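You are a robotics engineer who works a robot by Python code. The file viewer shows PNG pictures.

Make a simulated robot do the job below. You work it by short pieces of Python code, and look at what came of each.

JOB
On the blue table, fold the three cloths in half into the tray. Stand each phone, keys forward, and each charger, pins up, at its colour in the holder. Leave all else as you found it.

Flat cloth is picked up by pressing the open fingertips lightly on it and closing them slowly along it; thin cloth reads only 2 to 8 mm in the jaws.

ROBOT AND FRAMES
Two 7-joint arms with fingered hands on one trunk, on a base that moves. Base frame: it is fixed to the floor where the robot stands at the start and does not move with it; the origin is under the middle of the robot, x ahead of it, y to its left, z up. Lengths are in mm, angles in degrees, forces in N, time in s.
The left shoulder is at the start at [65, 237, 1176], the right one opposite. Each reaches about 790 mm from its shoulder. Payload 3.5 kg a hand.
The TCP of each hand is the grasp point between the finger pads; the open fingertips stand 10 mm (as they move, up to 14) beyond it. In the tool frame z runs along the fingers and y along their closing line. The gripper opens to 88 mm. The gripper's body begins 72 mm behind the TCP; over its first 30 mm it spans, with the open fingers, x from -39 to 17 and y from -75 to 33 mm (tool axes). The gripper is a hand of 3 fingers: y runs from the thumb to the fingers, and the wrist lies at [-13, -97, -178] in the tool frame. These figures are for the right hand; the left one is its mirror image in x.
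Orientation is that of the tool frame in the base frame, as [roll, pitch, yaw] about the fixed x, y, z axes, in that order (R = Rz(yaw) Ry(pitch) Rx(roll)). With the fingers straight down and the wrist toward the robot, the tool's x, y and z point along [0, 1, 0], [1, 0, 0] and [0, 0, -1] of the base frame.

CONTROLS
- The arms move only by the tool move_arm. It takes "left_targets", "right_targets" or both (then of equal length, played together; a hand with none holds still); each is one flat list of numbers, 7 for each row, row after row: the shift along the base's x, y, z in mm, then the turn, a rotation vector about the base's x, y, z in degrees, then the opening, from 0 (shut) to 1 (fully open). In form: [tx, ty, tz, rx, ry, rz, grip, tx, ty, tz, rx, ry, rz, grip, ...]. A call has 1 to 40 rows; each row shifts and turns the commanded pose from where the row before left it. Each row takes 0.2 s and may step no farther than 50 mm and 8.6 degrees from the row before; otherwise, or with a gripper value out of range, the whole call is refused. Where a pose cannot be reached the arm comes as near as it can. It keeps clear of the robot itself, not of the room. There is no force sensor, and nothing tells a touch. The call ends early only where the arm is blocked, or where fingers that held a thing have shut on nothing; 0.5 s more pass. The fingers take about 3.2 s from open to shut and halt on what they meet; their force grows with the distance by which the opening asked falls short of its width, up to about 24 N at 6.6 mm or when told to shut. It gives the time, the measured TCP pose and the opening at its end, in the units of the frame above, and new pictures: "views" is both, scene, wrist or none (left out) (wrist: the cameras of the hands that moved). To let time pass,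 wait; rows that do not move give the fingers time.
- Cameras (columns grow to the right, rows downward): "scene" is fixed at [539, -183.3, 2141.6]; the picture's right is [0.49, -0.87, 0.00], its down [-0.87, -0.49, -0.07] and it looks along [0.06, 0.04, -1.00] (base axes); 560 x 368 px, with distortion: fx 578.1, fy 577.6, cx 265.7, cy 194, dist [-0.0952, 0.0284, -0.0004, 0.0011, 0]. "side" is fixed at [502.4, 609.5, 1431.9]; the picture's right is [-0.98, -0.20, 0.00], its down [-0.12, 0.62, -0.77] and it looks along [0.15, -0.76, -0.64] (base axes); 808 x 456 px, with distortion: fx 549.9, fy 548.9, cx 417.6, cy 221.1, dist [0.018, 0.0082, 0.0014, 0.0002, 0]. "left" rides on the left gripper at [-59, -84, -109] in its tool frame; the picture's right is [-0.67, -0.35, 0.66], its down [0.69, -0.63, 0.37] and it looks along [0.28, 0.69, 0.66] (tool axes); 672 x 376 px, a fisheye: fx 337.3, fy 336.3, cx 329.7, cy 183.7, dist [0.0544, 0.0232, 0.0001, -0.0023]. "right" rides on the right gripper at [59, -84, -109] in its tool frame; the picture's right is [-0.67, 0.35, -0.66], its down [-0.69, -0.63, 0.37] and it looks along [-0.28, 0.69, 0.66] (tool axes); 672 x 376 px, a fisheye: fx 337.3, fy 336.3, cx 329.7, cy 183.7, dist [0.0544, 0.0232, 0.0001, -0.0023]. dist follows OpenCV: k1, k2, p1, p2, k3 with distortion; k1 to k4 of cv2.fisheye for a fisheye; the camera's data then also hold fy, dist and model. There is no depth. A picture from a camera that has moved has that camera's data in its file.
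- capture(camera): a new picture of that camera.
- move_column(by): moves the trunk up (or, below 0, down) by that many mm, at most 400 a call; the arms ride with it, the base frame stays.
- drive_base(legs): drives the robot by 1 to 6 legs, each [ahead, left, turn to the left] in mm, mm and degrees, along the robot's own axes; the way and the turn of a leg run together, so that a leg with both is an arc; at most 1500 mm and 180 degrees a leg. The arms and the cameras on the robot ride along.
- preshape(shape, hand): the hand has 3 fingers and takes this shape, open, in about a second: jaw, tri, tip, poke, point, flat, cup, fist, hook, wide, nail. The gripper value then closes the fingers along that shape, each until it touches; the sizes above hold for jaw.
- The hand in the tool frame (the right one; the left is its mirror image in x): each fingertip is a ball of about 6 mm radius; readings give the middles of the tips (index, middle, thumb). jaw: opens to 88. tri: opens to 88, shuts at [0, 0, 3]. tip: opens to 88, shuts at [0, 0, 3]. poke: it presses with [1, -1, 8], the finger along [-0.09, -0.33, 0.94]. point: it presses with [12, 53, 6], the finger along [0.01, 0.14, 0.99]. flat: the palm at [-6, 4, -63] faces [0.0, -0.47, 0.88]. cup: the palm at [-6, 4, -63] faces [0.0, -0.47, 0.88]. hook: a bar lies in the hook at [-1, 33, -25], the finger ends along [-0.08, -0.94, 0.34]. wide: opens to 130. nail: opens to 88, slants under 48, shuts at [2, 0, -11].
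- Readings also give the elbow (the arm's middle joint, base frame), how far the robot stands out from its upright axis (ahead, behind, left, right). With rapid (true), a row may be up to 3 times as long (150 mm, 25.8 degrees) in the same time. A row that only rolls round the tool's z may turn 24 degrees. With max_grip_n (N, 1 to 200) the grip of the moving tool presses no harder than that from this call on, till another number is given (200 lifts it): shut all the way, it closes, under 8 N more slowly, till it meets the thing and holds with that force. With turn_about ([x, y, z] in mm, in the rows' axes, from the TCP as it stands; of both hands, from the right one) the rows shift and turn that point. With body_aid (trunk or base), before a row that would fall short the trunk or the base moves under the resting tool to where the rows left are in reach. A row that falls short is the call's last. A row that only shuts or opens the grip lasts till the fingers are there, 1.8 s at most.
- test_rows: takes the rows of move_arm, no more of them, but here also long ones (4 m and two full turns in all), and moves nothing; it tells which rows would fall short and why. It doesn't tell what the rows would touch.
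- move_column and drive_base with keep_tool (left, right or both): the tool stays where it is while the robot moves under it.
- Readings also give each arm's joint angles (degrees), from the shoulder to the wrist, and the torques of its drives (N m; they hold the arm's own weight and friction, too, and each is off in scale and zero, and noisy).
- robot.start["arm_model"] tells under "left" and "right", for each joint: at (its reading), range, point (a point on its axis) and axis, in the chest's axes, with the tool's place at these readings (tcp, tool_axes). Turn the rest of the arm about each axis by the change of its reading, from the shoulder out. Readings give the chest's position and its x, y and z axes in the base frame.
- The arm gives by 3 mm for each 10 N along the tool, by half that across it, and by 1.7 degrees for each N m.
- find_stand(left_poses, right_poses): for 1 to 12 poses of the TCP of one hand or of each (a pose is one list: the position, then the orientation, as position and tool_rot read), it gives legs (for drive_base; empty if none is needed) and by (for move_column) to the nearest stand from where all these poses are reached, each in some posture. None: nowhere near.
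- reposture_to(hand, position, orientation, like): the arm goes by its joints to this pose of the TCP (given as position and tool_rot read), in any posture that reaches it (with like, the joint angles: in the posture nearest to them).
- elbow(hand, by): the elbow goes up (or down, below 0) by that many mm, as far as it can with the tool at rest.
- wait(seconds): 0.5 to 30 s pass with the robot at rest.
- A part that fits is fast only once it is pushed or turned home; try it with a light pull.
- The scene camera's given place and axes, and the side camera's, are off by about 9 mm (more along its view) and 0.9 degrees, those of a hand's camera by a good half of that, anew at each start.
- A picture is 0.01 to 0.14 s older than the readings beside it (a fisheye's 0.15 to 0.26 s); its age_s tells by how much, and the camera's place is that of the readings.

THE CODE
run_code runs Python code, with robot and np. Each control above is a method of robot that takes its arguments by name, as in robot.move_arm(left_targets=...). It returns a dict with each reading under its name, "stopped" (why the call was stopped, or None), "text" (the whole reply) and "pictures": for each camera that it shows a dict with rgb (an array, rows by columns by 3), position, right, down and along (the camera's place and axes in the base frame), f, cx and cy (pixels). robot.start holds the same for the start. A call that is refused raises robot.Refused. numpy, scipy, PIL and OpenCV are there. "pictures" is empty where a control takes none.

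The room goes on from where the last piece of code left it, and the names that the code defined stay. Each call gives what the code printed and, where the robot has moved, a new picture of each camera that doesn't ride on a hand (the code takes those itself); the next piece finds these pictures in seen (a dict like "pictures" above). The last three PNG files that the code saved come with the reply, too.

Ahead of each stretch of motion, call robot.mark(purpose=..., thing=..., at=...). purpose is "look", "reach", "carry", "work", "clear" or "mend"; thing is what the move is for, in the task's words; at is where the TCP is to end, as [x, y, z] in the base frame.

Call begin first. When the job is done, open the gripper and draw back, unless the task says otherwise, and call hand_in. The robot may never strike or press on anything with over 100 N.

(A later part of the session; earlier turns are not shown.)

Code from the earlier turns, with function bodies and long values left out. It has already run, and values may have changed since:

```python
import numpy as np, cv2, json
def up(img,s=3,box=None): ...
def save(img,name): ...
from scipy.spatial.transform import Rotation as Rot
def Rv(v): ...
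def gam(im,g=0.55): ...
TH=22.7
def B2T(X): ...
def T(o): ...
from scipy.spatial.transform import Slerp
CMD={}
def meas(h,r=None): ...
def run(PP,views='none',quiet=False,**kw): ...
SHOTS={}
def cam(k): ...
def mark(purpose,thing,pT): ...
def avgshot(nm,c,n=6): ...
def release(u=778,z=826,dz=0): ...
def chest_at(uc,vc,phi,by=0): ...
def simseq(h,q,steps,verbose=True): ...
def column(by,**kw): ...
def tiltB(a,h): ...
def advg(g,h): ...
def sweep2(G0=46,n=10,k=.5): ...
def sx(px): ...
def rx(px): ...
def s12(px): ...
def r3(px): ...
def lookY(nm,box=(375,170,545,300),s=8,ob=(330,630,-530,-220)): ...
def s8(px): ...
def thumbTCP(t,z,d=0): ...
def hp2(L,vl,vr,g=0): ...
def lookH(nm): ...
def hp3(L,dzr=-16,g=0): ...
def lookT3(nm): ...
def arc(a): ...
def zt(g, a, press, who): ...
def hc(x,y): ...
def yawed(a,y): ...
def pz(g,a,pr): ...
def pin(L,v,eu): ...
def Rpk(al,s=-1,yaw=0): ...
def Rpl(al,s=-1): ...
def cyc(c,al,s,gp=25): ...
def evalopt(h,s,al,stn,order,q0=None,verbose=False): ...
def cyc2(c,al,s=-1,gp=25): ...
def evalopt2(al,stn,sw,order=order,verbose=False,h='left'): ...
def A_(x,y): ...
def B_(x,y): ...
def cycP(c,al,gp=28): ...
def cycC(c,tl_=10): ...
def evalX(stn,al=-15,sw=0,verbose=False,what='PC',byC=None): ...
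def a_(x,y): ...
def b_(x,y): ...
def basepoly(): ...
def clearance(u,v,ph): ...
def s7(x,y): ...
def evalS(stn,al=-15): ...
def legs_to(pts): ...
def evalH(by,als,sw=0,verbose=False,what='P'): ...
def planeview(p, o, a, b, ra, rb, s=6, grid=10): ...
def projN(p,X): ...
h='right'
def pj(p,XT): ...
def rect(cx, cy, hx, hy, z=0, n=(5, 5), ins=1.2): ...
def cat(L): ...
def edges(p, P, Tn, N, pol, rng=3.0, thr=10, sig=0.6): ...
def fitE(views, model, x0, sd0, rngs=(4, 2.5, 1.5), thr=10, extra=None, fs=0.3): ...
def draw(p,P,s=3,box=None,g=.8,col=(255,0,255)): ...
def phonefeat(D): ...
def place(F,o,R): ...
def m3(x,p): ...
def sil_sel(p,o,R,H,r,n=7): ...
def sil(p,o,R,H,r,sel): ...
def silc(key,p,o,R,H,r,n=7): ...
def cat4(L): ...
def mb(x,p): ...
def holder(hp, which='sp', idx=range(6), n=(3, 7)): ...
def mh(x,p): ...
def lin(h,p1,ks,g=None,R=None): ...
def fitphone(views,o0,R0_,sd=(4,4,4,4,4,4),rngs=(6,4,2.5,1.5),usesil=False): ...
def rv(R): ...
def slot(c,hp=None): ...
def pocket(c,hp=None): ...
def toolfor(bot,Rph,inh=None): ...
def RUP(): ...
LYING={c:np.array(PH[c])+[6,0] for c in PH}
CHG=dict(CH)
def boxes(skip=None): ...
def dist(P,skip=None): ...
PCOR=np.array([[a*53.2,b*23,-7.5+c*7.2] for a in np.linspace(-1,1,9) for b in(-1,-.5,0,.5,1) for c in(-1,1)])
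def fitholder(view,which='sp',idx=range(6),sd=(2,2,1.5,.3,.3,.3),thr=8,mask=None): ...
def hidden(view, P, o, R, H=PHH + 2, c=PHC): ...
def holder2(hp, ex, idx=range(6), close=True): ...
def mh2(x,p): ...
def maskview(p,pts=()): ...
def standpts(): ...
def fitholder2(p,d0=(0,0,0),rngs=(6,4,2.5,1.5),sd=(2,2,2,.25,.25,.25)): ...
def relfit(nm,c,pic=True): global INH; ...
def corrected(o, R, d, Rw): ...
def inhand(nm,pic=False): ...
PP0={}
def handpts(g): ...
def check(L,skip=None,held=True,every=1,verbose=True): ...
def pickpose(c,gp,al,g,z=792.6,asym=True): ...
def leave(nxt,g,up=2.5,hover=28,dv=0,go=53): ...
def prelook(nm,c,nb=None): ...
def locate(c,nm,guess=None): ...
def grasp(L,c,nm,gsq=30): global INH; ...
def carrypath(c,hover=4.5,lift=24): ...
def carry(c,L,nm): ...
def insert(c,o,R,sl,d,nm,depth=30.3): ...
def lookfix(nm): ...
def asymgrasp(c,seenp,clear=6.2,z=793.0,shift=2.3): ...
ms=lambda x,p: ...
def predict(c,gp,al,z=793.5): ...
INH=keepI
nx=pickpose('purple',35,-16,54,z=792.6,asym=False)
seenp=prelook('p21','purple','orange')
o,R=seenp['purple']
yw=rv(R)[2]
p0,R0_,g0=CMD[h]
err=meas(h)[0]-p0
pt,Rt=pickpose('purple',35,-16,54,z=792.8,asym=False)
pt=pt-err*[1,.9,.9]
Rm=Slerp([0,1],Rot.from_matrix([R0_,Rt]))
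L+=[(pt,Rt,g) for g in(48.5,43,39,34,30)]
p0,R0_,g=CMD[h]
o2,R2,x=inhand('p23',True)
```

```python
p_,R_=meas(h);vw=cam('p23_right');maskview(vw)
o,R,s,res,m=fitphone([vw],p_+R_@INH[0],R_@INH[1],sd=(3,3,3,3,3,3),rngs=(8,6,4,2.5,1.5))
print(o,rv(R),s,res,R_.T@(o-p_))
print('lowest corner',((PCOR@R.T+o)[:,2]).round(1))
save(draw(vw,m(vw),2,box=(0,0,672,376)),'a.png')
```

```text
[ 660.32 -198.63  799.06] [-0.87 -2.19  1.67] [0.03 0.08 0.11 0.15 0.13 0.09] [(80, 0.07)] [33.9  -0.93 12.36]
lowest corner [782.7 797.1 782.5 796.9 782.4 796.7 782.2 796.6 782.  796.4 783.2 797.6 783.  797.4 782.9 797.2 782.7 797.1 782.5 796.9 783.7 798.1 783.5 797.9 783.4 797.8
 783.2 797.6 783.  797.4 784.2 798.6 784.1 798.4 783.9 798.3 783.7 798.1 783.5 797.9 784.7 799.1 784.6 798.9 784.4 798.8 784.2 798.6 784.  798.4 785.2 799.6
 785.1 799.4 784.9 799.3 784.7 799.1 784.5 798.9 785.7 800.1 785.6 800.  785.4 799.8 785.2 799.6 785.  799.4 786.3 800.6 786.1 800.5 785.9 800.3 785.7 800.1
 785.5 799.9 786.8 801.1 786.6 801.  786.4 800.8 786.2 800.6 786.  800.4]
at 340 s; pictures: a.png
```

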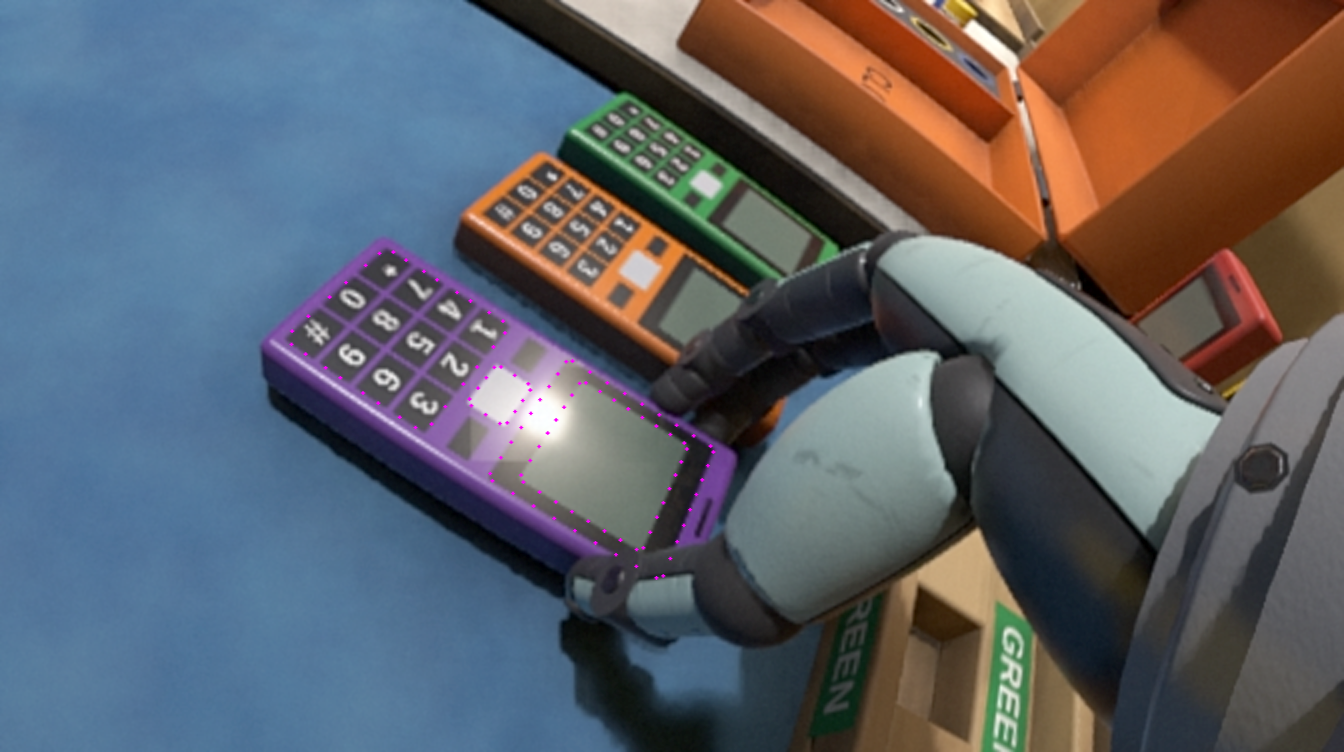

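```python
import time
INH=(R_.T@(o-p_),R_.T@R)
time.sleep(1.5)
avgshot('p24','right',2);vw=cam('p24_right');maskview(vw);p_,R_=meas(h)
o,R,s,res,m=fitphone([vw],p_+R_@INH[0],R_@INH[1],sd=(3,3,3,3,3,3),rngs=(4,2.5,1.5))
print(o,rv(R),s,res,R_.T@(o-p_))
```

```text
[ 660.32 -198.63  799.05] [-0.85 -2.18  1.68] [0.03 0.08 0.11 0.15 0.13 0.09] [(80, 0.06)] [33.9  -0.92 12.37]
at 340 s; pictures: none, as the robot has not moved
```

```python
INH=(R_.T@(o-p_),R_.T@R)
L=carrypath('purple',lift=22); check(L,'purple')
```

```text
[ 697. -198.  805.] 30 e 0 d 546 m 48 el [ 489. -392. 1000.] obj (6, 'table') hand (12, 'orange') cam (146, 'table')
[ 697. -200.  816.] 30 e 0 d 541 m 47 el [ 490. -397. 1002.] obj (16, 'table') hand (21, 'orange') cam (157, 'table')
[ 701. -209.  830.] 30 e 0 d 529 m 48 el [ 485. -413. 1003.] obj (25, 'table') hand (36, 'orange') cam (169, 'st_white')
[ 707. -227.  846.] 30 e 0 d 510 m 51 el [ 474. -435. 1001.] obj (31, 'table') hand (47, 'front') cam (170, 'ch_red')
[ 715. -246.  862.] 30 e 0 d 492 m 54 el [ 461. -454.  999.] obj (36, 'table') hand (54, 'front') cam (165, 'ch_red')
[ 722. -266.  878.] 30 e 0 d 476 m 58 el [ 448. -469.  995.] obj (43, 'table') hand (67, 'front') cam (161, 'ch_red')
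[ 730. -285.  893.] 30 e 0 d 462 m 56 el [ 434. -480.  989.] obj (50, 'table') hand (79, 'st_white') cam (158, 'ch_red')
[ 737. -303.  904.] 30 e 0 d 450 m 52 el [ 420. -484.  980.] obj (53, 'table') hand (72, 'st_white') cam (152, 'ch_yellow')
[ 744. -318.  909.] 30 e 0 d 442 m 50 el [ 406. -481.  965.] obj (52, 'table') hand (66, 'st_white') cam (140, 'ch_yellow')
[ 752. -334.  913.] 30 e 0 d 436 m 48 el [ 392. -473.  950.] obj (50, 'table') hand (64, 'st_white') cam (126, 'ch_yellow')
[ 759. -349.  917.] 30 e 0 d 433 m 47 el [ 381. -463.  937.] obj (35, 'front') hand (67, 'st_white') cam (114, 'ch_yellow')
[ 766. -364.  920.] 30 e 0 d 434 m 47 el [ 372. -450.  925.] obj (25, 'front') hand (74, 'st_white') cam (102, 'ch_yellow')
[ 774. -380.  924.] 30 e 0 d 437 m 48 el [ 367. -436.  917.] obj (26, 'front') hand (83, 'st_white') cam (91, 'ch_yellow')
[ 783. -393.  926.] 30 e 0 d 446 m 48 el [ 367. -423.  912.] obj (29, 'front') hand (89, 'st_white') cam (81, 'ch_yellow')
[ 799. -398.  924.] 30 e 0 d 461 m 47 el [ 378. -412.  913.] obj (15, 'back') hand (83, 'st_white') cam (71, 'ch_red')
[ 816. -398.  919.] 30 e 0 d 477 m 47 el [ 391. -402.  917.] obj (9, 'back') hand (76, 'st_white') cam (63, 'ch_red')
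[ 824. -398.  916.] 30 e 0 d 486 m 47 el [ 398. -399.  920.] obj (6, 'back') hand (73, 'st_white') cam (58, 'ch_red')
[ 826. -398.  915.] 30 e 0 d 488 m 47 el [ 400. -398.  921.] obj (4, 'back') hand (72, 'st_white') cam (57, 'ch_red')
[ 826. -398.  915.] 30 e 0 d 488 m 47 el [ 400. -398.  921.] obj (4, 'back') hand (72, 'st_white') cam (57, 'ch_red')
at 340 s; pictures: none, as the robot has not moved
```

```python
o,R,sl,out=carry('purple',L,'p25')
```

```text
right at [ 826.21 -397.21  915.2 ] err [-0.14  1.01  0.69] rot [ 0.26  0.19 -0.06] open 38.2 elbow [ 382.6  -448.38  931.  ] q [12.5, 31.8, 41.7, 80.2, 97.8, -65.1, -119.4]
   tips [[4.9, 25.9, 2.5], [-9.5, 26.9, 2.7], [0.5, -28.3, 3.1]] tq [5.95, 9.82, 2.32, 5.71, 0.41, 0.62, 0.05]
t 343.9 chest [  88.68 -144.3  1176.9 ] travel [-253.0, 202.0]
foot [ 831.41 -397.95  825.78] turn [-0.1  2.6  0.4] [(80, 0.07)] | holder shift [ 0.19 -1.62  1.38 -0.12  0.17 -0.03] [(128, 0.17)] slot seen [ 833.87 -398.55  821.54] 
  -> slot-foot [ 2.46 -0.6  -4.24]
   side slot-foot [ 3.54  0.28 -4.35] [0.23 0.75 0.47] [(19, 0.18)]
   scene slot-foot [ 2.88  0.57 -4.21] [0.27 0.14 0.5 ] [(39, 0.07)]
at 344 s; pictures: scene, side, b.png, a.png
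```

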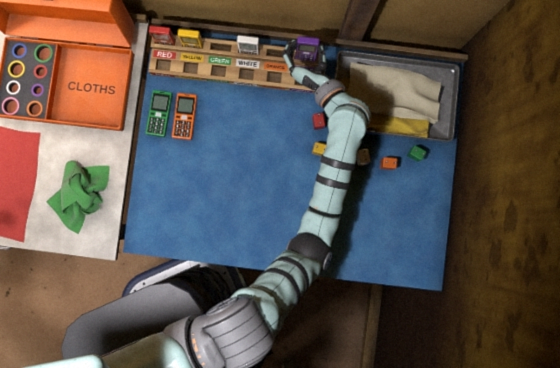

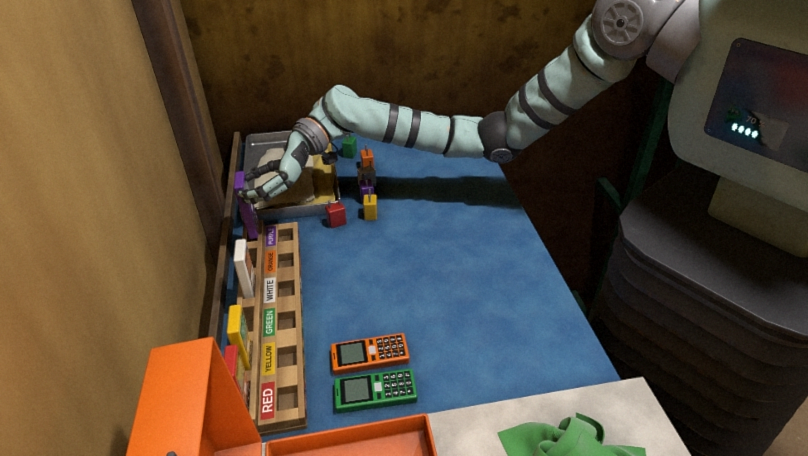

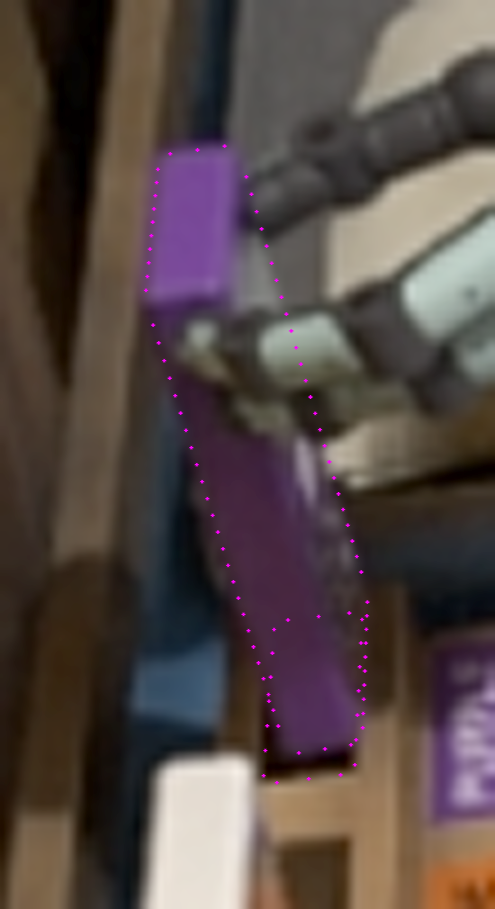

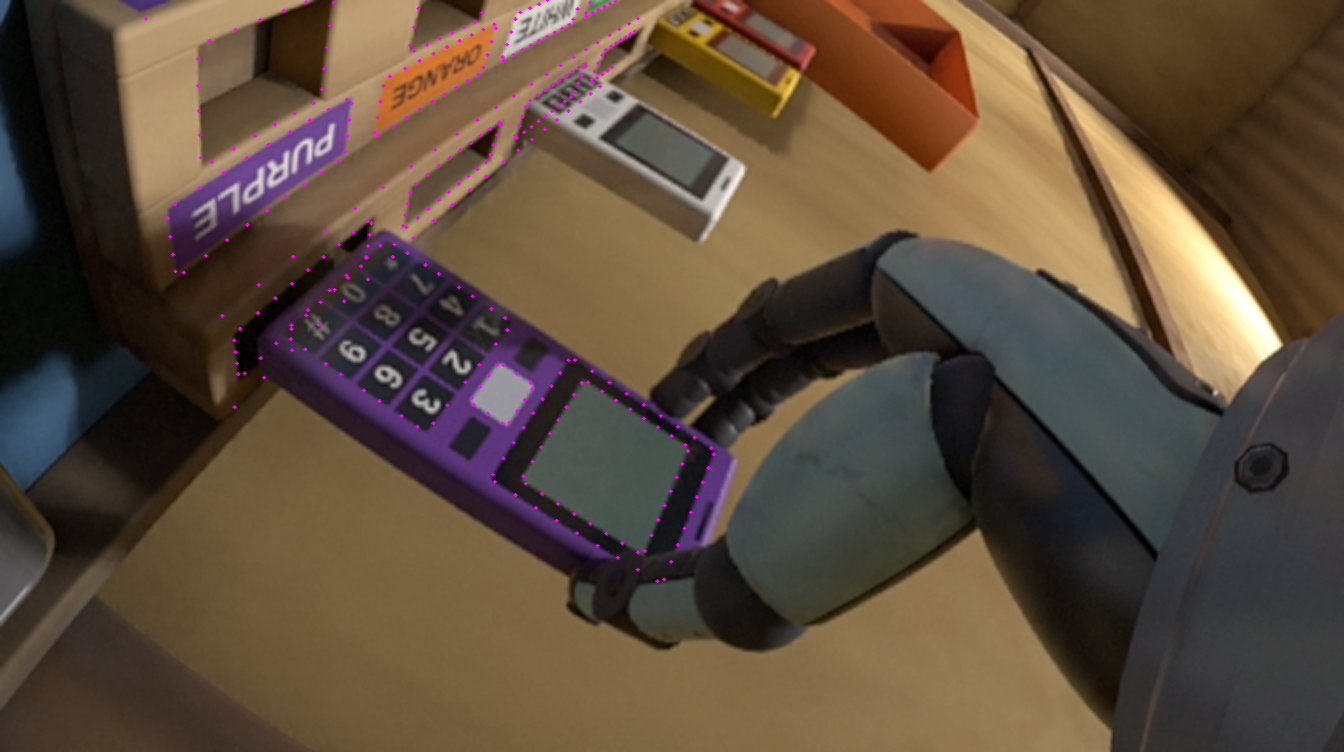

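```python
ok=insert('purple',o,R,sl,(2.8,0.0),'p26');print(ok)
```

```text
right at [ 825.11 -397.51  903.6 ] err [-0.03  0.81  0.65] rot [-0.01  0.19 -0.05] open 38.2 elbow [ 377.54 -439.76  925.  ] q [12.7, 29.4, 43.0, 79.0, 99.0, -63.8, -125.9]
   tips [[4.9, 25.9, 2.5], [-9.5, 26.9, 2.7], [-0.1, -27.3, 3.1]] tq [5.74, 9.43, 2.21, 5.9, 0.49, 0.58, 0.01]
t 345.2 chest [  88.72 -144.21 1176.9 ] travel [-253.0, 202.0]
moved in hand [-0.55 -0.31  0.08 -0.    0.54  0.15] [(78, 0.08)] foot [ 833.3  -398.87  814.52] turn [-0.28  0.54  0.15]
right at [ 825.29 -396.82  880.5 ] err [0.15 1.5  0.85] rot [-0.01  0.19 -0.05] open 37.2 elbow [ 376.55 -431.76  921.  ] q [13.3, 28.0, 43.5, 75.3, 100.2, -63.5, -131.1]
   tips [[4.9, 25.9, 2.5], [-9.5, 26.9, 2.7], [-0.1, -27.3, 3.1]] tq [6.4, 9.75, 1.96, 5.58, 0.55, 0.42, -0.01]
t 346.6 chest [  88.63 -144.17 1176.9 ] travel [-253.0, 202.0]
moved in hand [-0.26 -0.14 -0.01 -0.08  0.15  0.37] [(73, 0.09)] foot [ 834.13 -398.06  791.39] turn [-0.35  0.15  0.37]
True
at 347 s; pictures: scene, side, a.png
```

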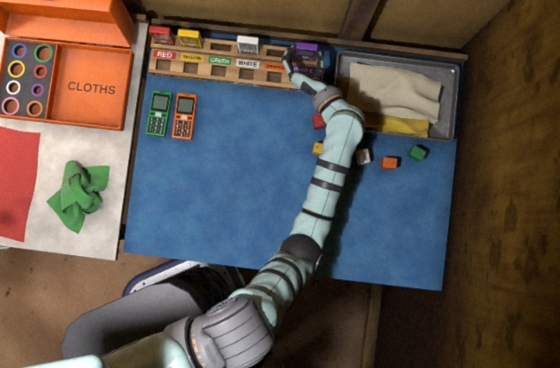

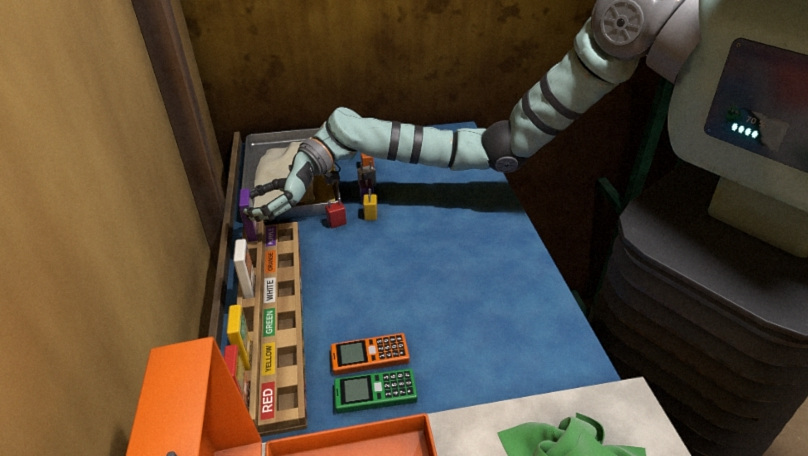

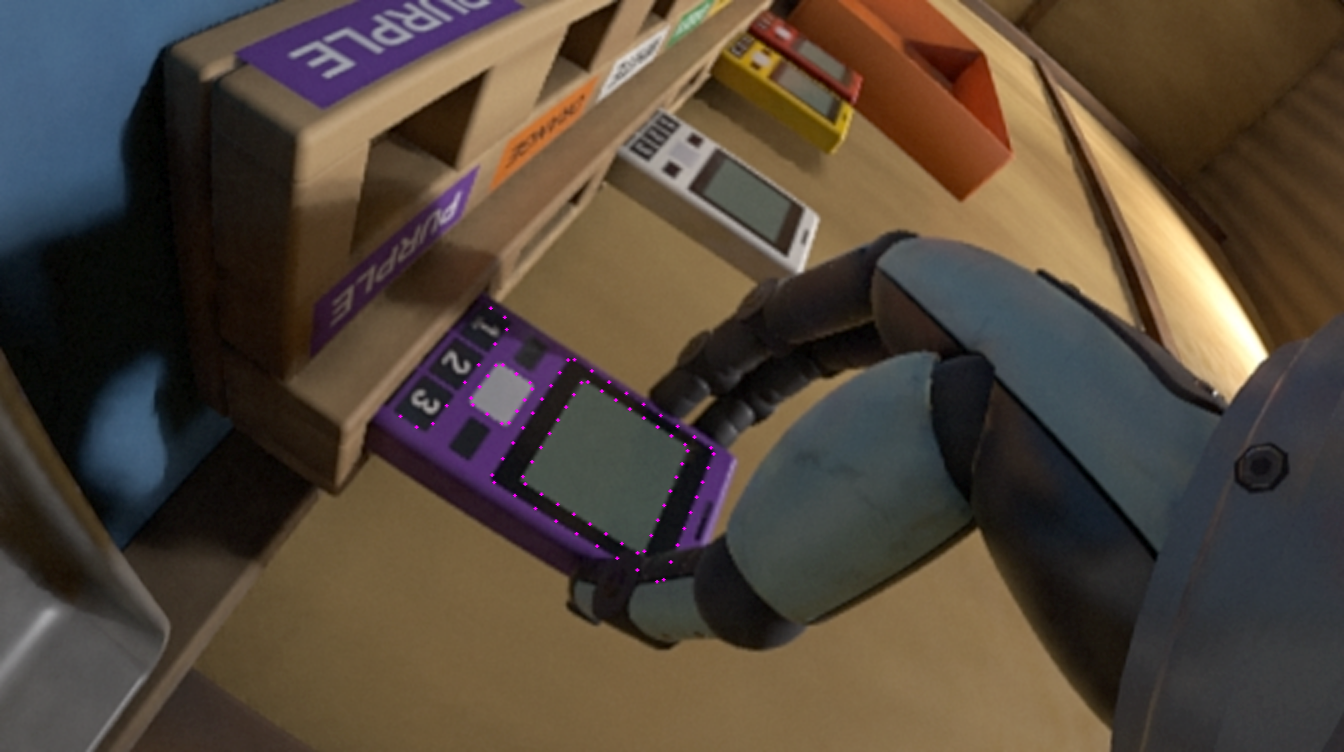

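```python
avgshot('p27','side',6);avgshot('p27','scene',6)
for c in('orange','green'):
    try: print(c,locate(c,'p27',PP0[c]))
    except Exception as e: print('err',e)
print(PP0['orange'],PP0['green'])
nx=pickpose('orange',34,-13,80,z=792.6,asym=True);print(nx[0])
L=leave(nx,80,up=0,hover=20,go=53);L.append(L[-1]);check(L[4:],held=False)
```

```text
orange [ 668.03 -130.17    0.05] [(107, 0.13), (108, 0.16)]
orange [ 668.03 -130.17    0.05]
green [668.28 -68.43  -2.26] [(108, 0.12), (97, 0.15)]
green [668.28 -68.43  -2.26]
[ 668.53 -129.57    0.05] [668.78 -67.83  -2.26]
[ 702.55 -146.44  792.6 ]
[ 815. -398.  881.] 53 e 0 d 495 m 41 el [ 369. -434.  917.] obj  hand (5, 'st_purple') cam (24, 'ch_red')
[ 797. -396.  886.] 53 e 0 d 477 m 48 el [ 352. -446.  915.] obj  hand (18, 'st_purple') cam (30, 'ch_red')
[ 787. -384.  888.] 54 e 0 d 462 m 53 el [ 346. -461.  920.] obj  hand (27, 'st_purple') cam (38, 'ch_red')
[ 779. -363.  889.] 57 e 0 d 450 m 52 el [ 350. -477.  930.] obj  hand (35, 'st_purple') cam (54, 'ch_yellow')
[ 771. -341.  889.] 59 e 0 d 441 m 50 el [ 360. -490.  944.] obj  hand (42, 'st_white') cam (71, 'ch_yellow')
[ 763. -319.  890.] 62 e 0 d 437 m 48 el [ 376. -499.  959.] obj  hand (45, 'st_white') cam (92, 'ch_yellow')
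[ 755. -296.  891.] 64 e 0 d 437 m 48 el [ 395. -503.  975.] obj  hand (53, 'st_white') cam (115, 'ch_red')
[ 748. -274.  890.] 66 e 0 d 441 m 50 el [ 415. -502.  991.] obj  hand (60, 'st_white') cam (137, 'ch_red')
[ 740. -252.  882.] 69 e 0 d 450 m 52 el [ 434. -494. 1002.] obj  hand (67, 'front') cam (154, 'ch_red')
[ 732. -230.  873.] 71 e 0 d 462 m 56 el [ 451. -481. 1010.] obj  hand (61, 'front') cam (169, 'ch_red')
[ 724. -208.  863.] 73 e 0 d 477 m 61 el [ 467. -464. 1016.] obj  hand (53, 'front') cam (180, 'table')
[ 717. -186.  853.] 76 e 0 d 494 m 56 el [ 482. -443. 1020.] obj  hand (46, 'front') cam (179, 'table')
[ 709. -165.  843.] 78 e 0 d 512 m 52 el [ 495. -419. 1022.] obj  hand (38, 'orange') cam (176, 'table')
[ 704. -150.  831.] 80 e 0 d 529 m 48 el [ 502. -397. 1022.] obj  hand (24, 'orange') cam (168, 'table')
[ 703. -147.  818.] 80 e 0 d 540 m 47 el [ 504. -384. 1020.] obj  hand (12, 'orange') cam (157, 'table')
[ 703. -146.  813.] 80 e 0 d 544 m 47 el [ 504. -380. 1018.] obj  hand (7, 'orange') cam (152, 'table')
[ 703. -146.  813.] 80 e 0 d 544 m 47 el [ 504. -380. 1018.] obj  hand (7, 'orange') cam (152, 'table')
[ 703. -146.  813.] 80 e 0 d 544 m 47 el [ 504. -380. 1018.] obj  hand (7, 'orange') cam (152, 'table')
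at 347 s; pictures: none, as the robot has not moved
```

```python
mark('reach','orange phone',tuple(nx[0]));r=run({h:L});seenp=prelook('p28','orange','green')
ASYM=True;Lg=asymgrasp('orange',seenp)
for x in Lg: print(x[0].round(1),round(x[2],1))
```

```text
right at [ 702.2  -144.58  813.7 ] err [-0.35  1.86  1.1 ] rot [-0.1  -0.1  -0.13] open 80.2 elbow [ 488.04 -356.99  990.  ] q [39.7, 35.4, -3.3, 58.7, 105.2, -104.9, -25.5]
   tips [[4.2, 45.2, 3.0], [-9.3, 46.1, 2.8], [-0.1, -47.2, 2.1]] tq [11.02, 7.65, 3.04, 4.54, 0.32, 0.3, 0.05]
t 351.5 chest [  88.98 -143.34 1177.1 ] travel [-253.0, 202.0]
orange [ 668.88 -130.81  794.68] [ 0.11 -0.19  0.01] [(89, 0.09)]
green [669.21 -69.45 794.83] [ 0.26 -0.32 -1.96] [(77, 0.1)]
finger from side 8.8 tcp travel 14.1
[ 702.5 -147.7  808.5] 80
[ 702.5 -149.   802.4] 80
[ 702.5 -149.   797.3] 80
[ 702.5 -149.   793.8] 80
[ 702.5 -149.   792.2] 80
[ 702.5 -148.7  792.2] 74.6
[ 702.5 -146.9  792.2] 69.2
[ 702.5 -145.   792.2] 63.8
[ 702.5 -143.2  792.2] 58.4
[ 702.5 -141.4  792.2] 53.0
[ 702.5 -139.5  792.2] 47.6
[ 702.5 -137.7  792.2] 42.2
[ 702.5 -135.9  792.2] 39
[ 702.5 -135.   792.2] 34
[ 702.5 -135.   792.2] 30
at 351 s; pictures: scene, side, a.png
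```

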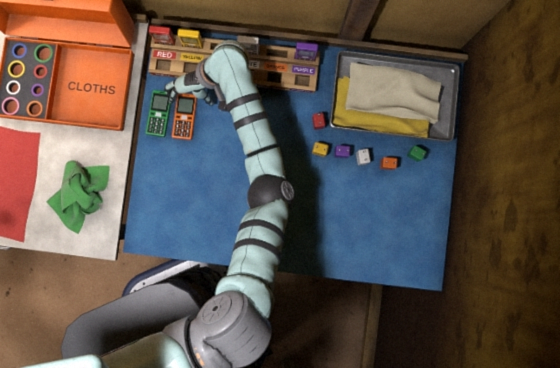

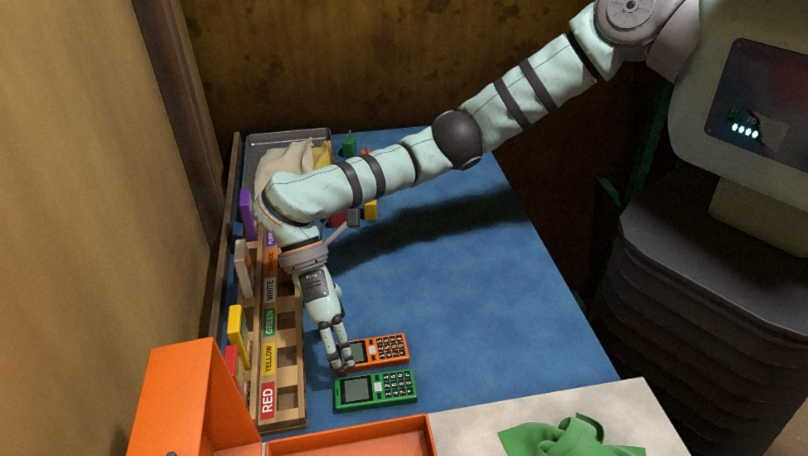

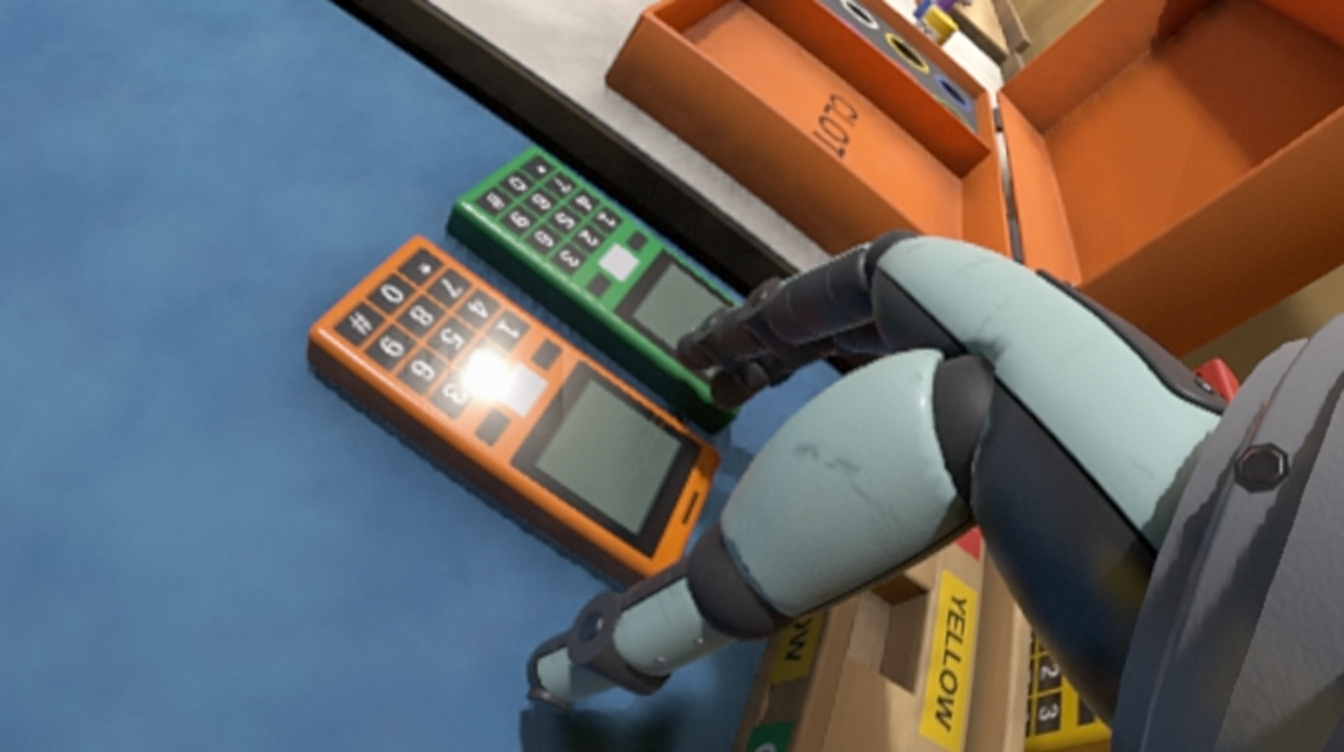

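```python
o,R=seenp['orange'];PP0['orange']=np.array([o[0],o[1],rv(R)[2]]);o2,R2=seenp['green'];PP0['green']=np.array([o2[0],o2[1],rv(R2)[2]])
r=grasp(Lg,'orange','p29')
```

```text
right at [ 702.64 -133.17  792.8 ] err [0.09 1.79 0.57] rot [-0.1  -0.2  -0.13] open 45.6 elbow [ 487.52 -342.68  988.  ] q [41.0, 33.0, -3.8, 54.0, 102.0, -101.6, -29.8]
   tips [[4.9, 33.7, 5.3], [-9.0, 32.8, 2.7], [0.8, -19.9, 2.3]] tq [12.39, 6.19, 2.77, 4.68, 0.38, 0.36, 0.13]
t 355.5 chest [  89.11 -143.29 1177.1 ] travel [-253.0, 202.0]
orange [ 665.77 -133.49  795.65] [ 2.63 -2.14 -0.74] [(33, 0.58)] in hand [36.58 -0.38  5.39]
at 356 s; pictures: scene, side, a.png
```

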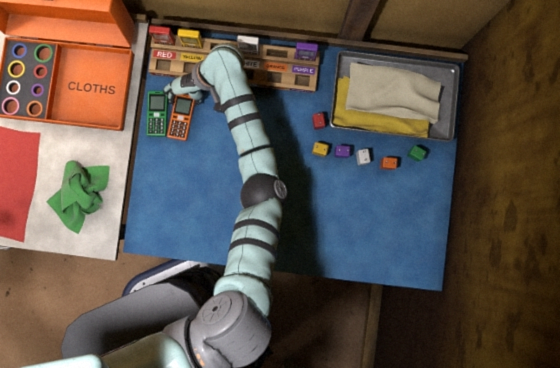

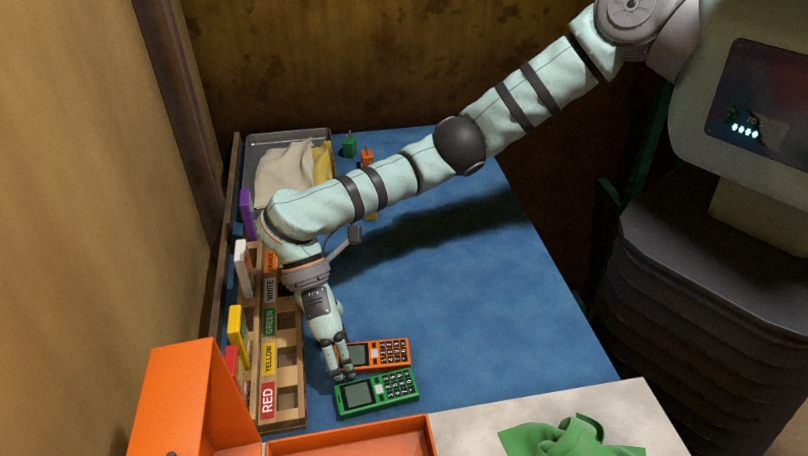

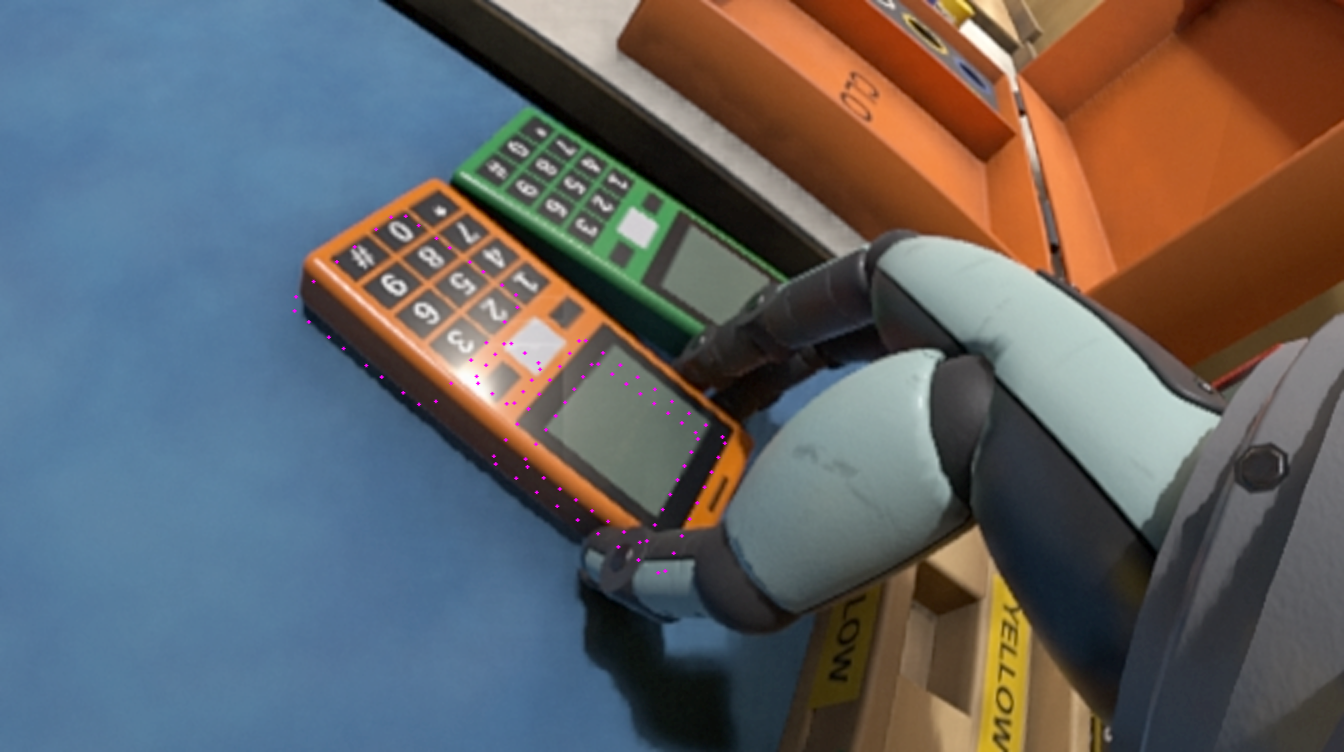

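```python
avgshot('p29','side',6);avgshot('p29','scene',6)
vw=cam('p29_right');maskview(vw);p_,R_=meas(h)
best={}
for c,gs in(('orange',[(668,v,y) for v in(-126,-122) for y in(-4,-7)]),('green',[(669,v,y) for v in(-68,-65) for y in(0,3)])):
    B=[]
    for u,v,y in gs:
        o,R,s,res,m=fitphone([vw],np.array([u,v,794.5]),Rv([0,0,y]),sd=(3,4,2,2,2,4),rngs=(9,6,4,2.5,1.5));B.append((res[0][0]/(1+5*res[0][1]),o,R,res,m(vw)));print(c,o,rv(R),res)
    best[c]=max(B,key=lambda t:t[0])
save(draw(vw,np.vstack([best[c][4] for c in best]),2,box=(0,0,672,376)),'a.png')
save(gam(up(SHOTS['p29_side']['rgb'][300:430,300:440],7),.8),'b.png')
```

```text
orange [ 666.6  -123.53  795.99] [-1.37 -0.04 -4.63] [(91, 0.11)]
orange [ 666.6  -123.53  795.99] [-1.37 -0.05 -4.63] [(91, 0.11)]
orange [ 666.6  -123.53  795.99] [-1.37 -0.04 -4.63] [(91, 0.11)]
orange [ 666.6  -123.53  795.99] [-1.37 -0.05 -4.63] [(91, 0.11)]
green [668.4  -64.47 794.64] [ 0.23 -0.27  4.71] [(77, 0.1)]
green [668.4  -64.47 794.64] [ 0.23 -0.27  4.71] [(77, 0.1)]
green [668.4  -64.45 794.63] [ 0.23 -0.27  4.71] [(77, 0.11)]
green [668.4  -64.45 794.63] [ 0.23 -0.27  4.71] [(77, 0.1)]
at 356 s; pictures: a.png, b.png
```

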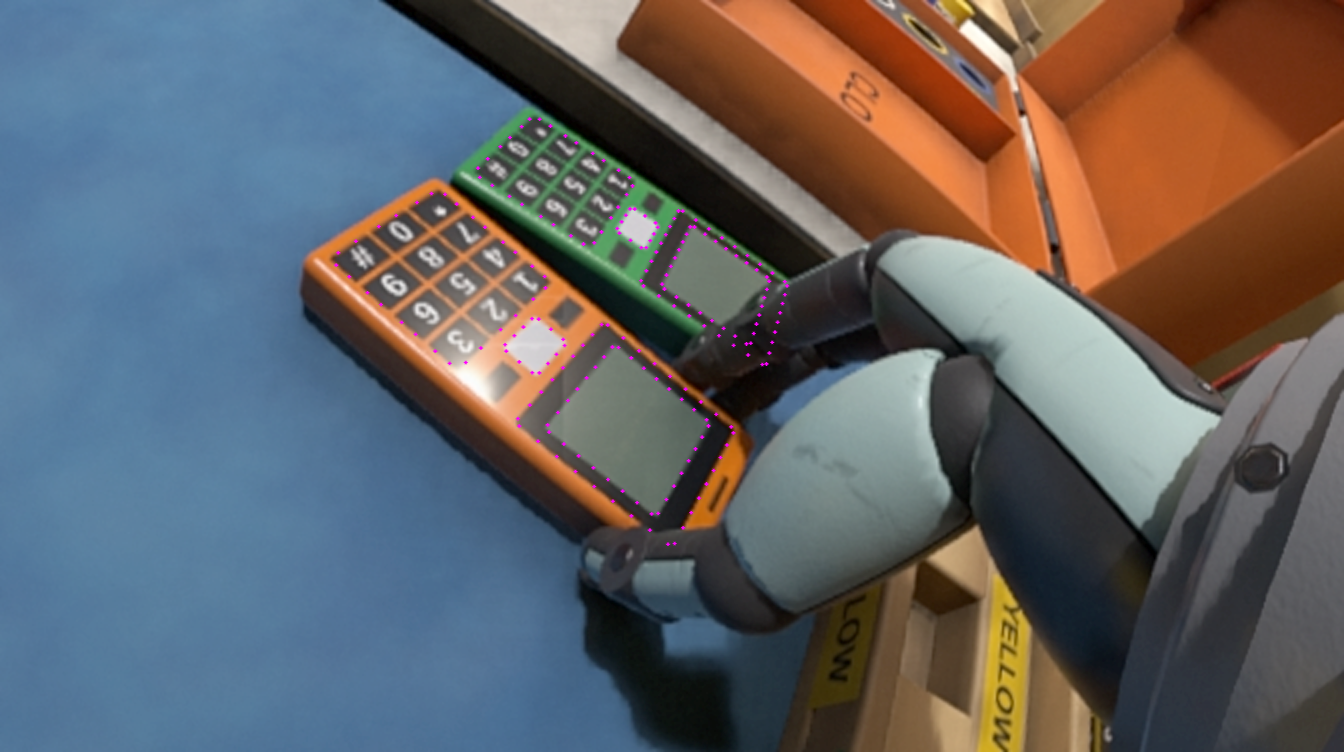

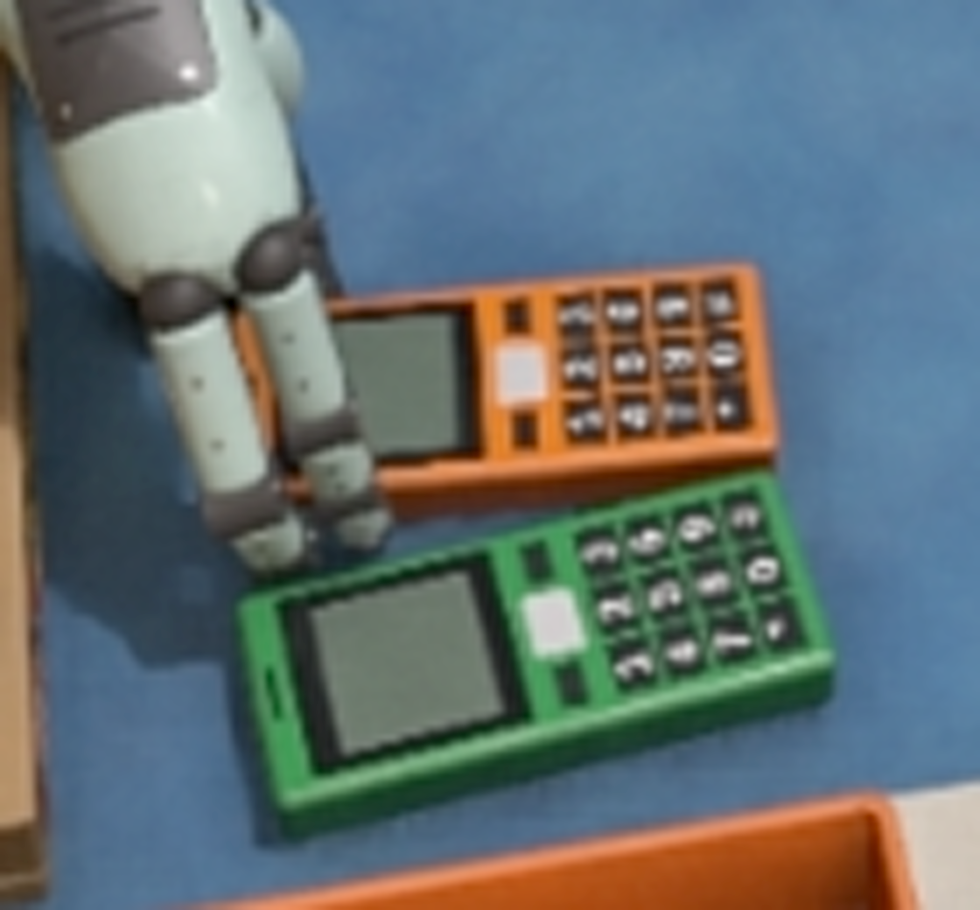

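```python
_,o,R,_,_=best['orange'];INH=(R_.T@(o-p_),R_.T@R);print(INH[0])
_,o2,R2,_,_=best['green'];PP0['green']=np.array([o2[0],o2[1],rv(R2)[2]]);LYING['green']=o2[:2]
L=carrypath('orange',lift=26,hover=5); check(L,'orange')
```

```text
[35.86  9.58  4.86]
[ 703. -135.  797.] 30 e 0 d 551 m 51 el [ 490. -342.  990.] obj (5, 'table') hand (5, 'table') cam (137, 'table')
[ 703. -135.  809.] 30 e 0 d 547 m 53 el [ 491. -346.  991.] obj (11, 'green') hand (16, 'table') cam (148, 'table')
[ 705. -142.  823.] 30 e 0 d 536 m 59 el [ 489. -359.  991.] obj (21, 'green') hand (31, 'table') cam (161, 'table')
[ 712. -160.  839.] 30 e 0 d 515 m 61 el [ 481. -382.  987.] obj (34, 'table') hand (39, 'front') cam (173, 'table')
[ 719. -180.  857.] 30 e 0 d 494 m 64 el [ 471. -404.  983.] obj (40, 'table') hand (48, 'front') cam (183, 'table')
[ 726. -200.  874.] 30 e 0 d 474 m 60 el [ 460. -423.  980.] obj (47, 'table') hand (62, 'front') cam (191, 'table')
[ 734. -220.  890.] 30 e 0 d 456 m 54 el [ 449. -437.  976.] obj (54, 'table') hand (78, 'front') cam (189, 'ch_red')
[ 741. -238.  904.] 30 e 0 d 441 m 50 el [ 435. -446.  968.] obj (59, 'table') hand (73, 'st_white') cam (179, 'ch_red')
[ 748. -255.  910.] 30 e 0 d 430 m 46 el [ 420. -448.  956.] obj (57, 'table') hand (64, 'st_white') cam (164, 'ch_red')
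[ 756. -271.  914.] 30 e 0 d 422 m 44 el [ 403. -446.  943.] obj (54, 'front') hand (58, 'st_white') cam (147, 'ch_red')
[ 763. -286.  917.] 30 e 0 d 417 m 43 el [ 388. -440.  931.] obj (39, 'front') hand (55, 'st_white') cam (129, 'ch_red')
[ 770. -302.  921.] 30 e 0 d 416 m 42 el [ 374. -434.  920.] obj (29, 'front') hand (53, 'st_white') cam (112, 'ch_red')
[ 777. -318.  925.] 30 e 0 d 419 m 43 el [ 363. -426.  912.] obj (28, 'front') hand (49, 'st_white') cam (94, 'ch_red')
[ 786. -332.  928.] 30 e 0 d 426 m 45 el [ 357. -419.  907.] obj (30, 'front') hand (44, 'st_purple') cam (79, 'ch_red')
[ 802. -339.  926.] 30 e 0 d 442 m 45 el [ 363. -409.  907.] obj (17, 'back') hand (30, 'st_purple') cam (68, 'ch_red')
[ 820. -339.  921.] 30 e 0 d 460 m 45 el [ 376. -400.  910.] obj (10, 'back') hand (20, 'st_purple') cam (58, 'ch_red')
[ 829. -339.  917.] 30 e 0 d 470 m 45 el [ 383. -395.  912.] obj (6, 'back') hand (17, 'st_purple') cam (53, 'ch_red')
[ 831. -339.  916.] 30 e 0 d 472 m 45 el [ 385. -394.  913.] obj (5, 'back') hand (16, 'st_purple') cam (52, 'ch_red')
[ 831. -339.  916.] 30 e 0 d 472 m 45 el [ 385. -394.  913.] obj (5, 'back') hand (16, 'st_purple') cam (52, 'ch_red')
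at 356 s; pictures: none, as the robot has not moved
```

```python
pt,Rt=toolfor(slot('orange')+[0,0,-30.3],RUP());camp=pt+Rt@[59,-84,-109];print(pt,camp,CHG['red'])
u,v,g=CHG['red'];P=np.array([[a,b,819.5] for a in np.linspace(-15.5,15.5,9) for b in np.linspace(-11.3,11.3,7)]+[[9.5,0,837],[-9.5,0,837]]);P=P@Rv([0,0,16]).T+[u,v,0]
for du,dz in((0,0),(-10,1.5),(-20,4),(-34,8)):
    c_=camp+[du,6.8*(du<0),dz];d=np.linalg.norm(P-c_,axis=1);print(du,d[:-2].min().round(),d[-2:].round())
save(gam(up(SHOTS['p29_side']['rgb'][205:285,310:390],10),.8),'a.png')
p_,R_=meas(h);v_=cam('p29_side');c0=p_+R_@[59,-84,-109];print(c0)
save(draw(v_,np.array([c0+R_@np.array(d) for d in [(0,0,0),(20,0,0),(-20,0,0),(0,0,20),(0,0,-20),(0,20,0),(0,-20,0)]]),10),'b.png')
```

```text
[ 829.94 -337.35  880.33] [ 712.21 -426.    853.91] (689.5, -446, 16)
0 36.0 [28. 43.]
-10 38.0 [31. 41.]
-20 41.0 [33. 38.]
-34 46.0 [40. 39.]
[ 669.14 -216.92  912.31]
at 356 s; pictures: a.png, b.png
```

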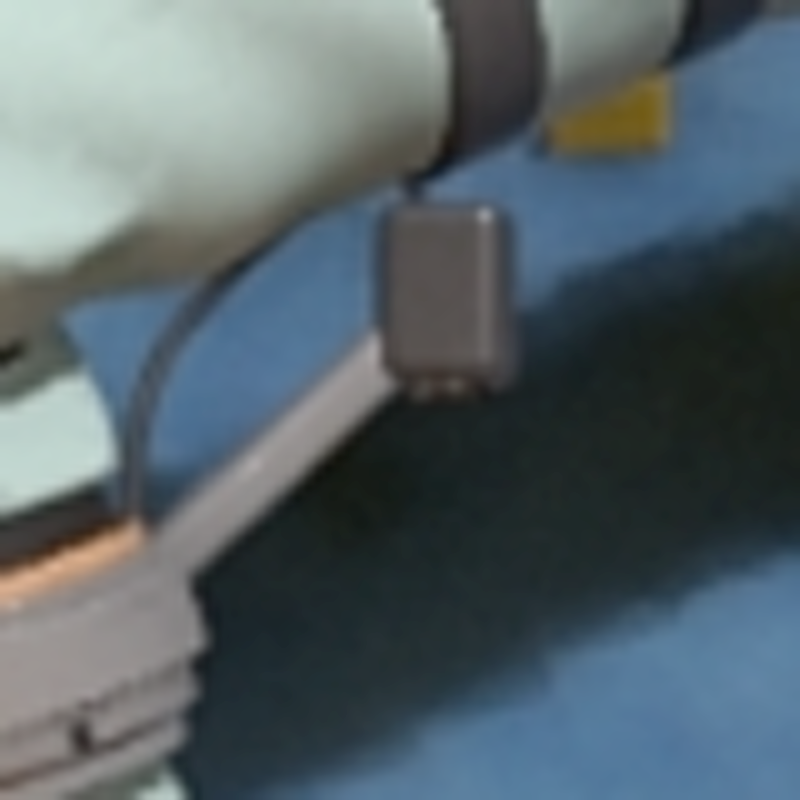

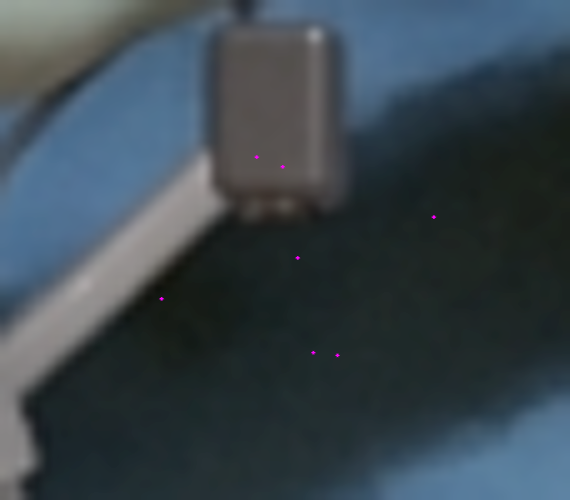

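```python
def camframe(nm):
    p=SHOTS[nm+'_right'];Rb=Rv([0,0,TH]).T
    return B2T(p['position']),Rb@np.c_[p['right'],p['down'],p['along']]
print(camframe('p29'))
ims=[]
for a,b in(('p29','p29_side'),('p29','p29_scene'),('p25','p25_side'),('p26b','p27_side')):
    c0,Rc=camframe(a);v_=cam(b);q=pj(v_,c0[None])[0];bx=(int(q[0]-22),int(q[1]-24),int(q[0]+22),int(q[1]+16))
    P=np.array([[x,y,z] for x in(-11,11) for y in(-9,9) for z in(-6,-30)]+[[0,0,0]])@Rc.T+c0
    ims.append(draw(v_,P,10,box=bx,g=.6))
save(np.vstack([np.hstack(ims[:2]),np.hstack(ims[2:])]),'a.png')
```

```text
(array([ 669.83, -216.78,  912.9 ]), array([[ 0.8 ,  0.59,  0.13],
       [ 0.35, -0.63,  0.69],
       [ 0.49, -0.51, -0.71]]))
at 356 s; pictures: a.png
```

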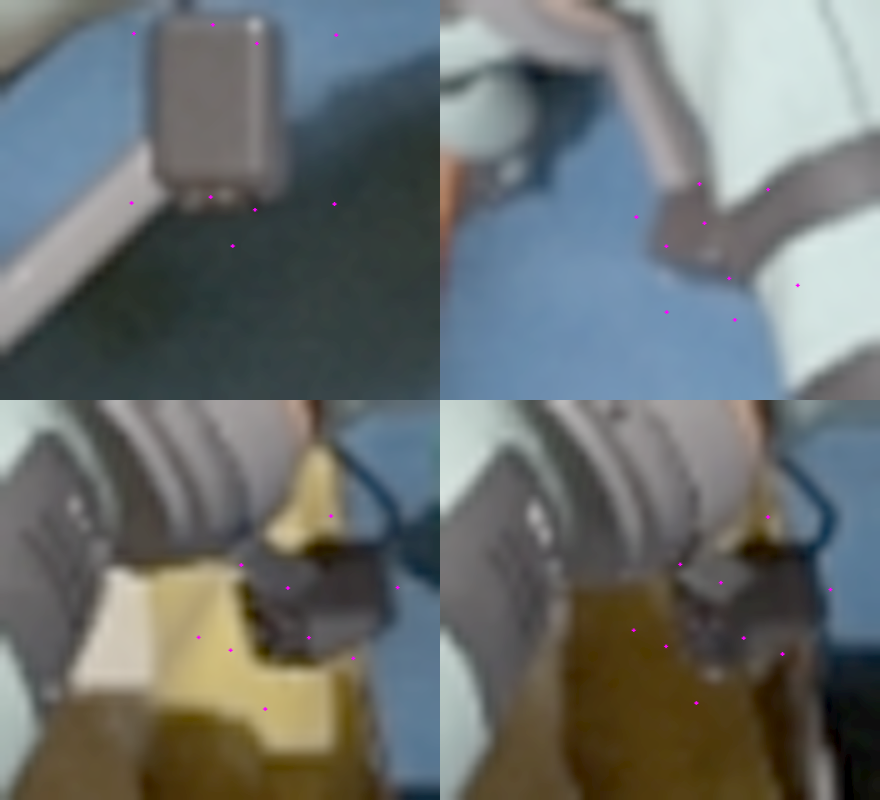

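```python
CAMAX=np.array([-.28,.69,.66]);CAMAX/=np.linalg.norm(CAMAX)
HOUS=np.array([59,-84,-109.])-np.outer(np.linspace(4,32,8),CAMAX)
def camgap(p,R,c='red'):
    u,v,g=CHG[c];P=np.array([[a,b,819.5] for a in np.linspace(-15.5,15.5,9) for b in np.linspace(-11.3,11.3,7)]+[[9.5,0,837],[-9.5,0,837]])@Rv([0,0,16]).T+[u,v,0]
    Hs=HOUS@R.T+p;return round(np.linalg.norm(P[:,None]-Hs[None],axis=2).min()-12,1)
print(camgap(pt,Rt))
o,R,sl,out=carry('orange',L,'p30')
```

```text
3.5
right at [ 830.77 -337.87  917.2 ] err [-0.38  1.28  1.57] rot [0.06 0.07 0.2 ] open 46.0 elbow [ 378.55 -434.76  923.  ] q [12.8, 29.4, 33.0, 85.8, 88.5, -54.1, -122.6]
   tips [[4.4, 33.8, 4.8], [-9.0, 32.8, 2.7], [0.8, -19.9, 2.3]] tq [6.76, 9.19, 2.18, 5.85, 0.27, 0.68, 0.07]
t 359.4 chest [  88.67 -144.08 1176.6 ] travel [-253.0, 202.0]
foot [ 831.78 -332.22  827.06] turn [-0.63  2.3   0.2 ] [(77, 0.08)] | holder shift [ 1.77 -0.82  1.59 -0.22 -0.09 -0.09] [(91, 0.14)] slot seen [ 836.09 -332.03  822.15] 
  -> slot-foot [ 4.31  0.19 -4.91]
   side slot-foot [ 2.98  1.29 -5.04] [0.17 0.74 0.48] [(39, 0.17)]
   scene slot-foot [ 2.3   0.03 -4.94] [0.27 0.13 0.5 ] [(49, 0.11)]
at 359 s; pictures: scene, side, b.png, a.png
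```

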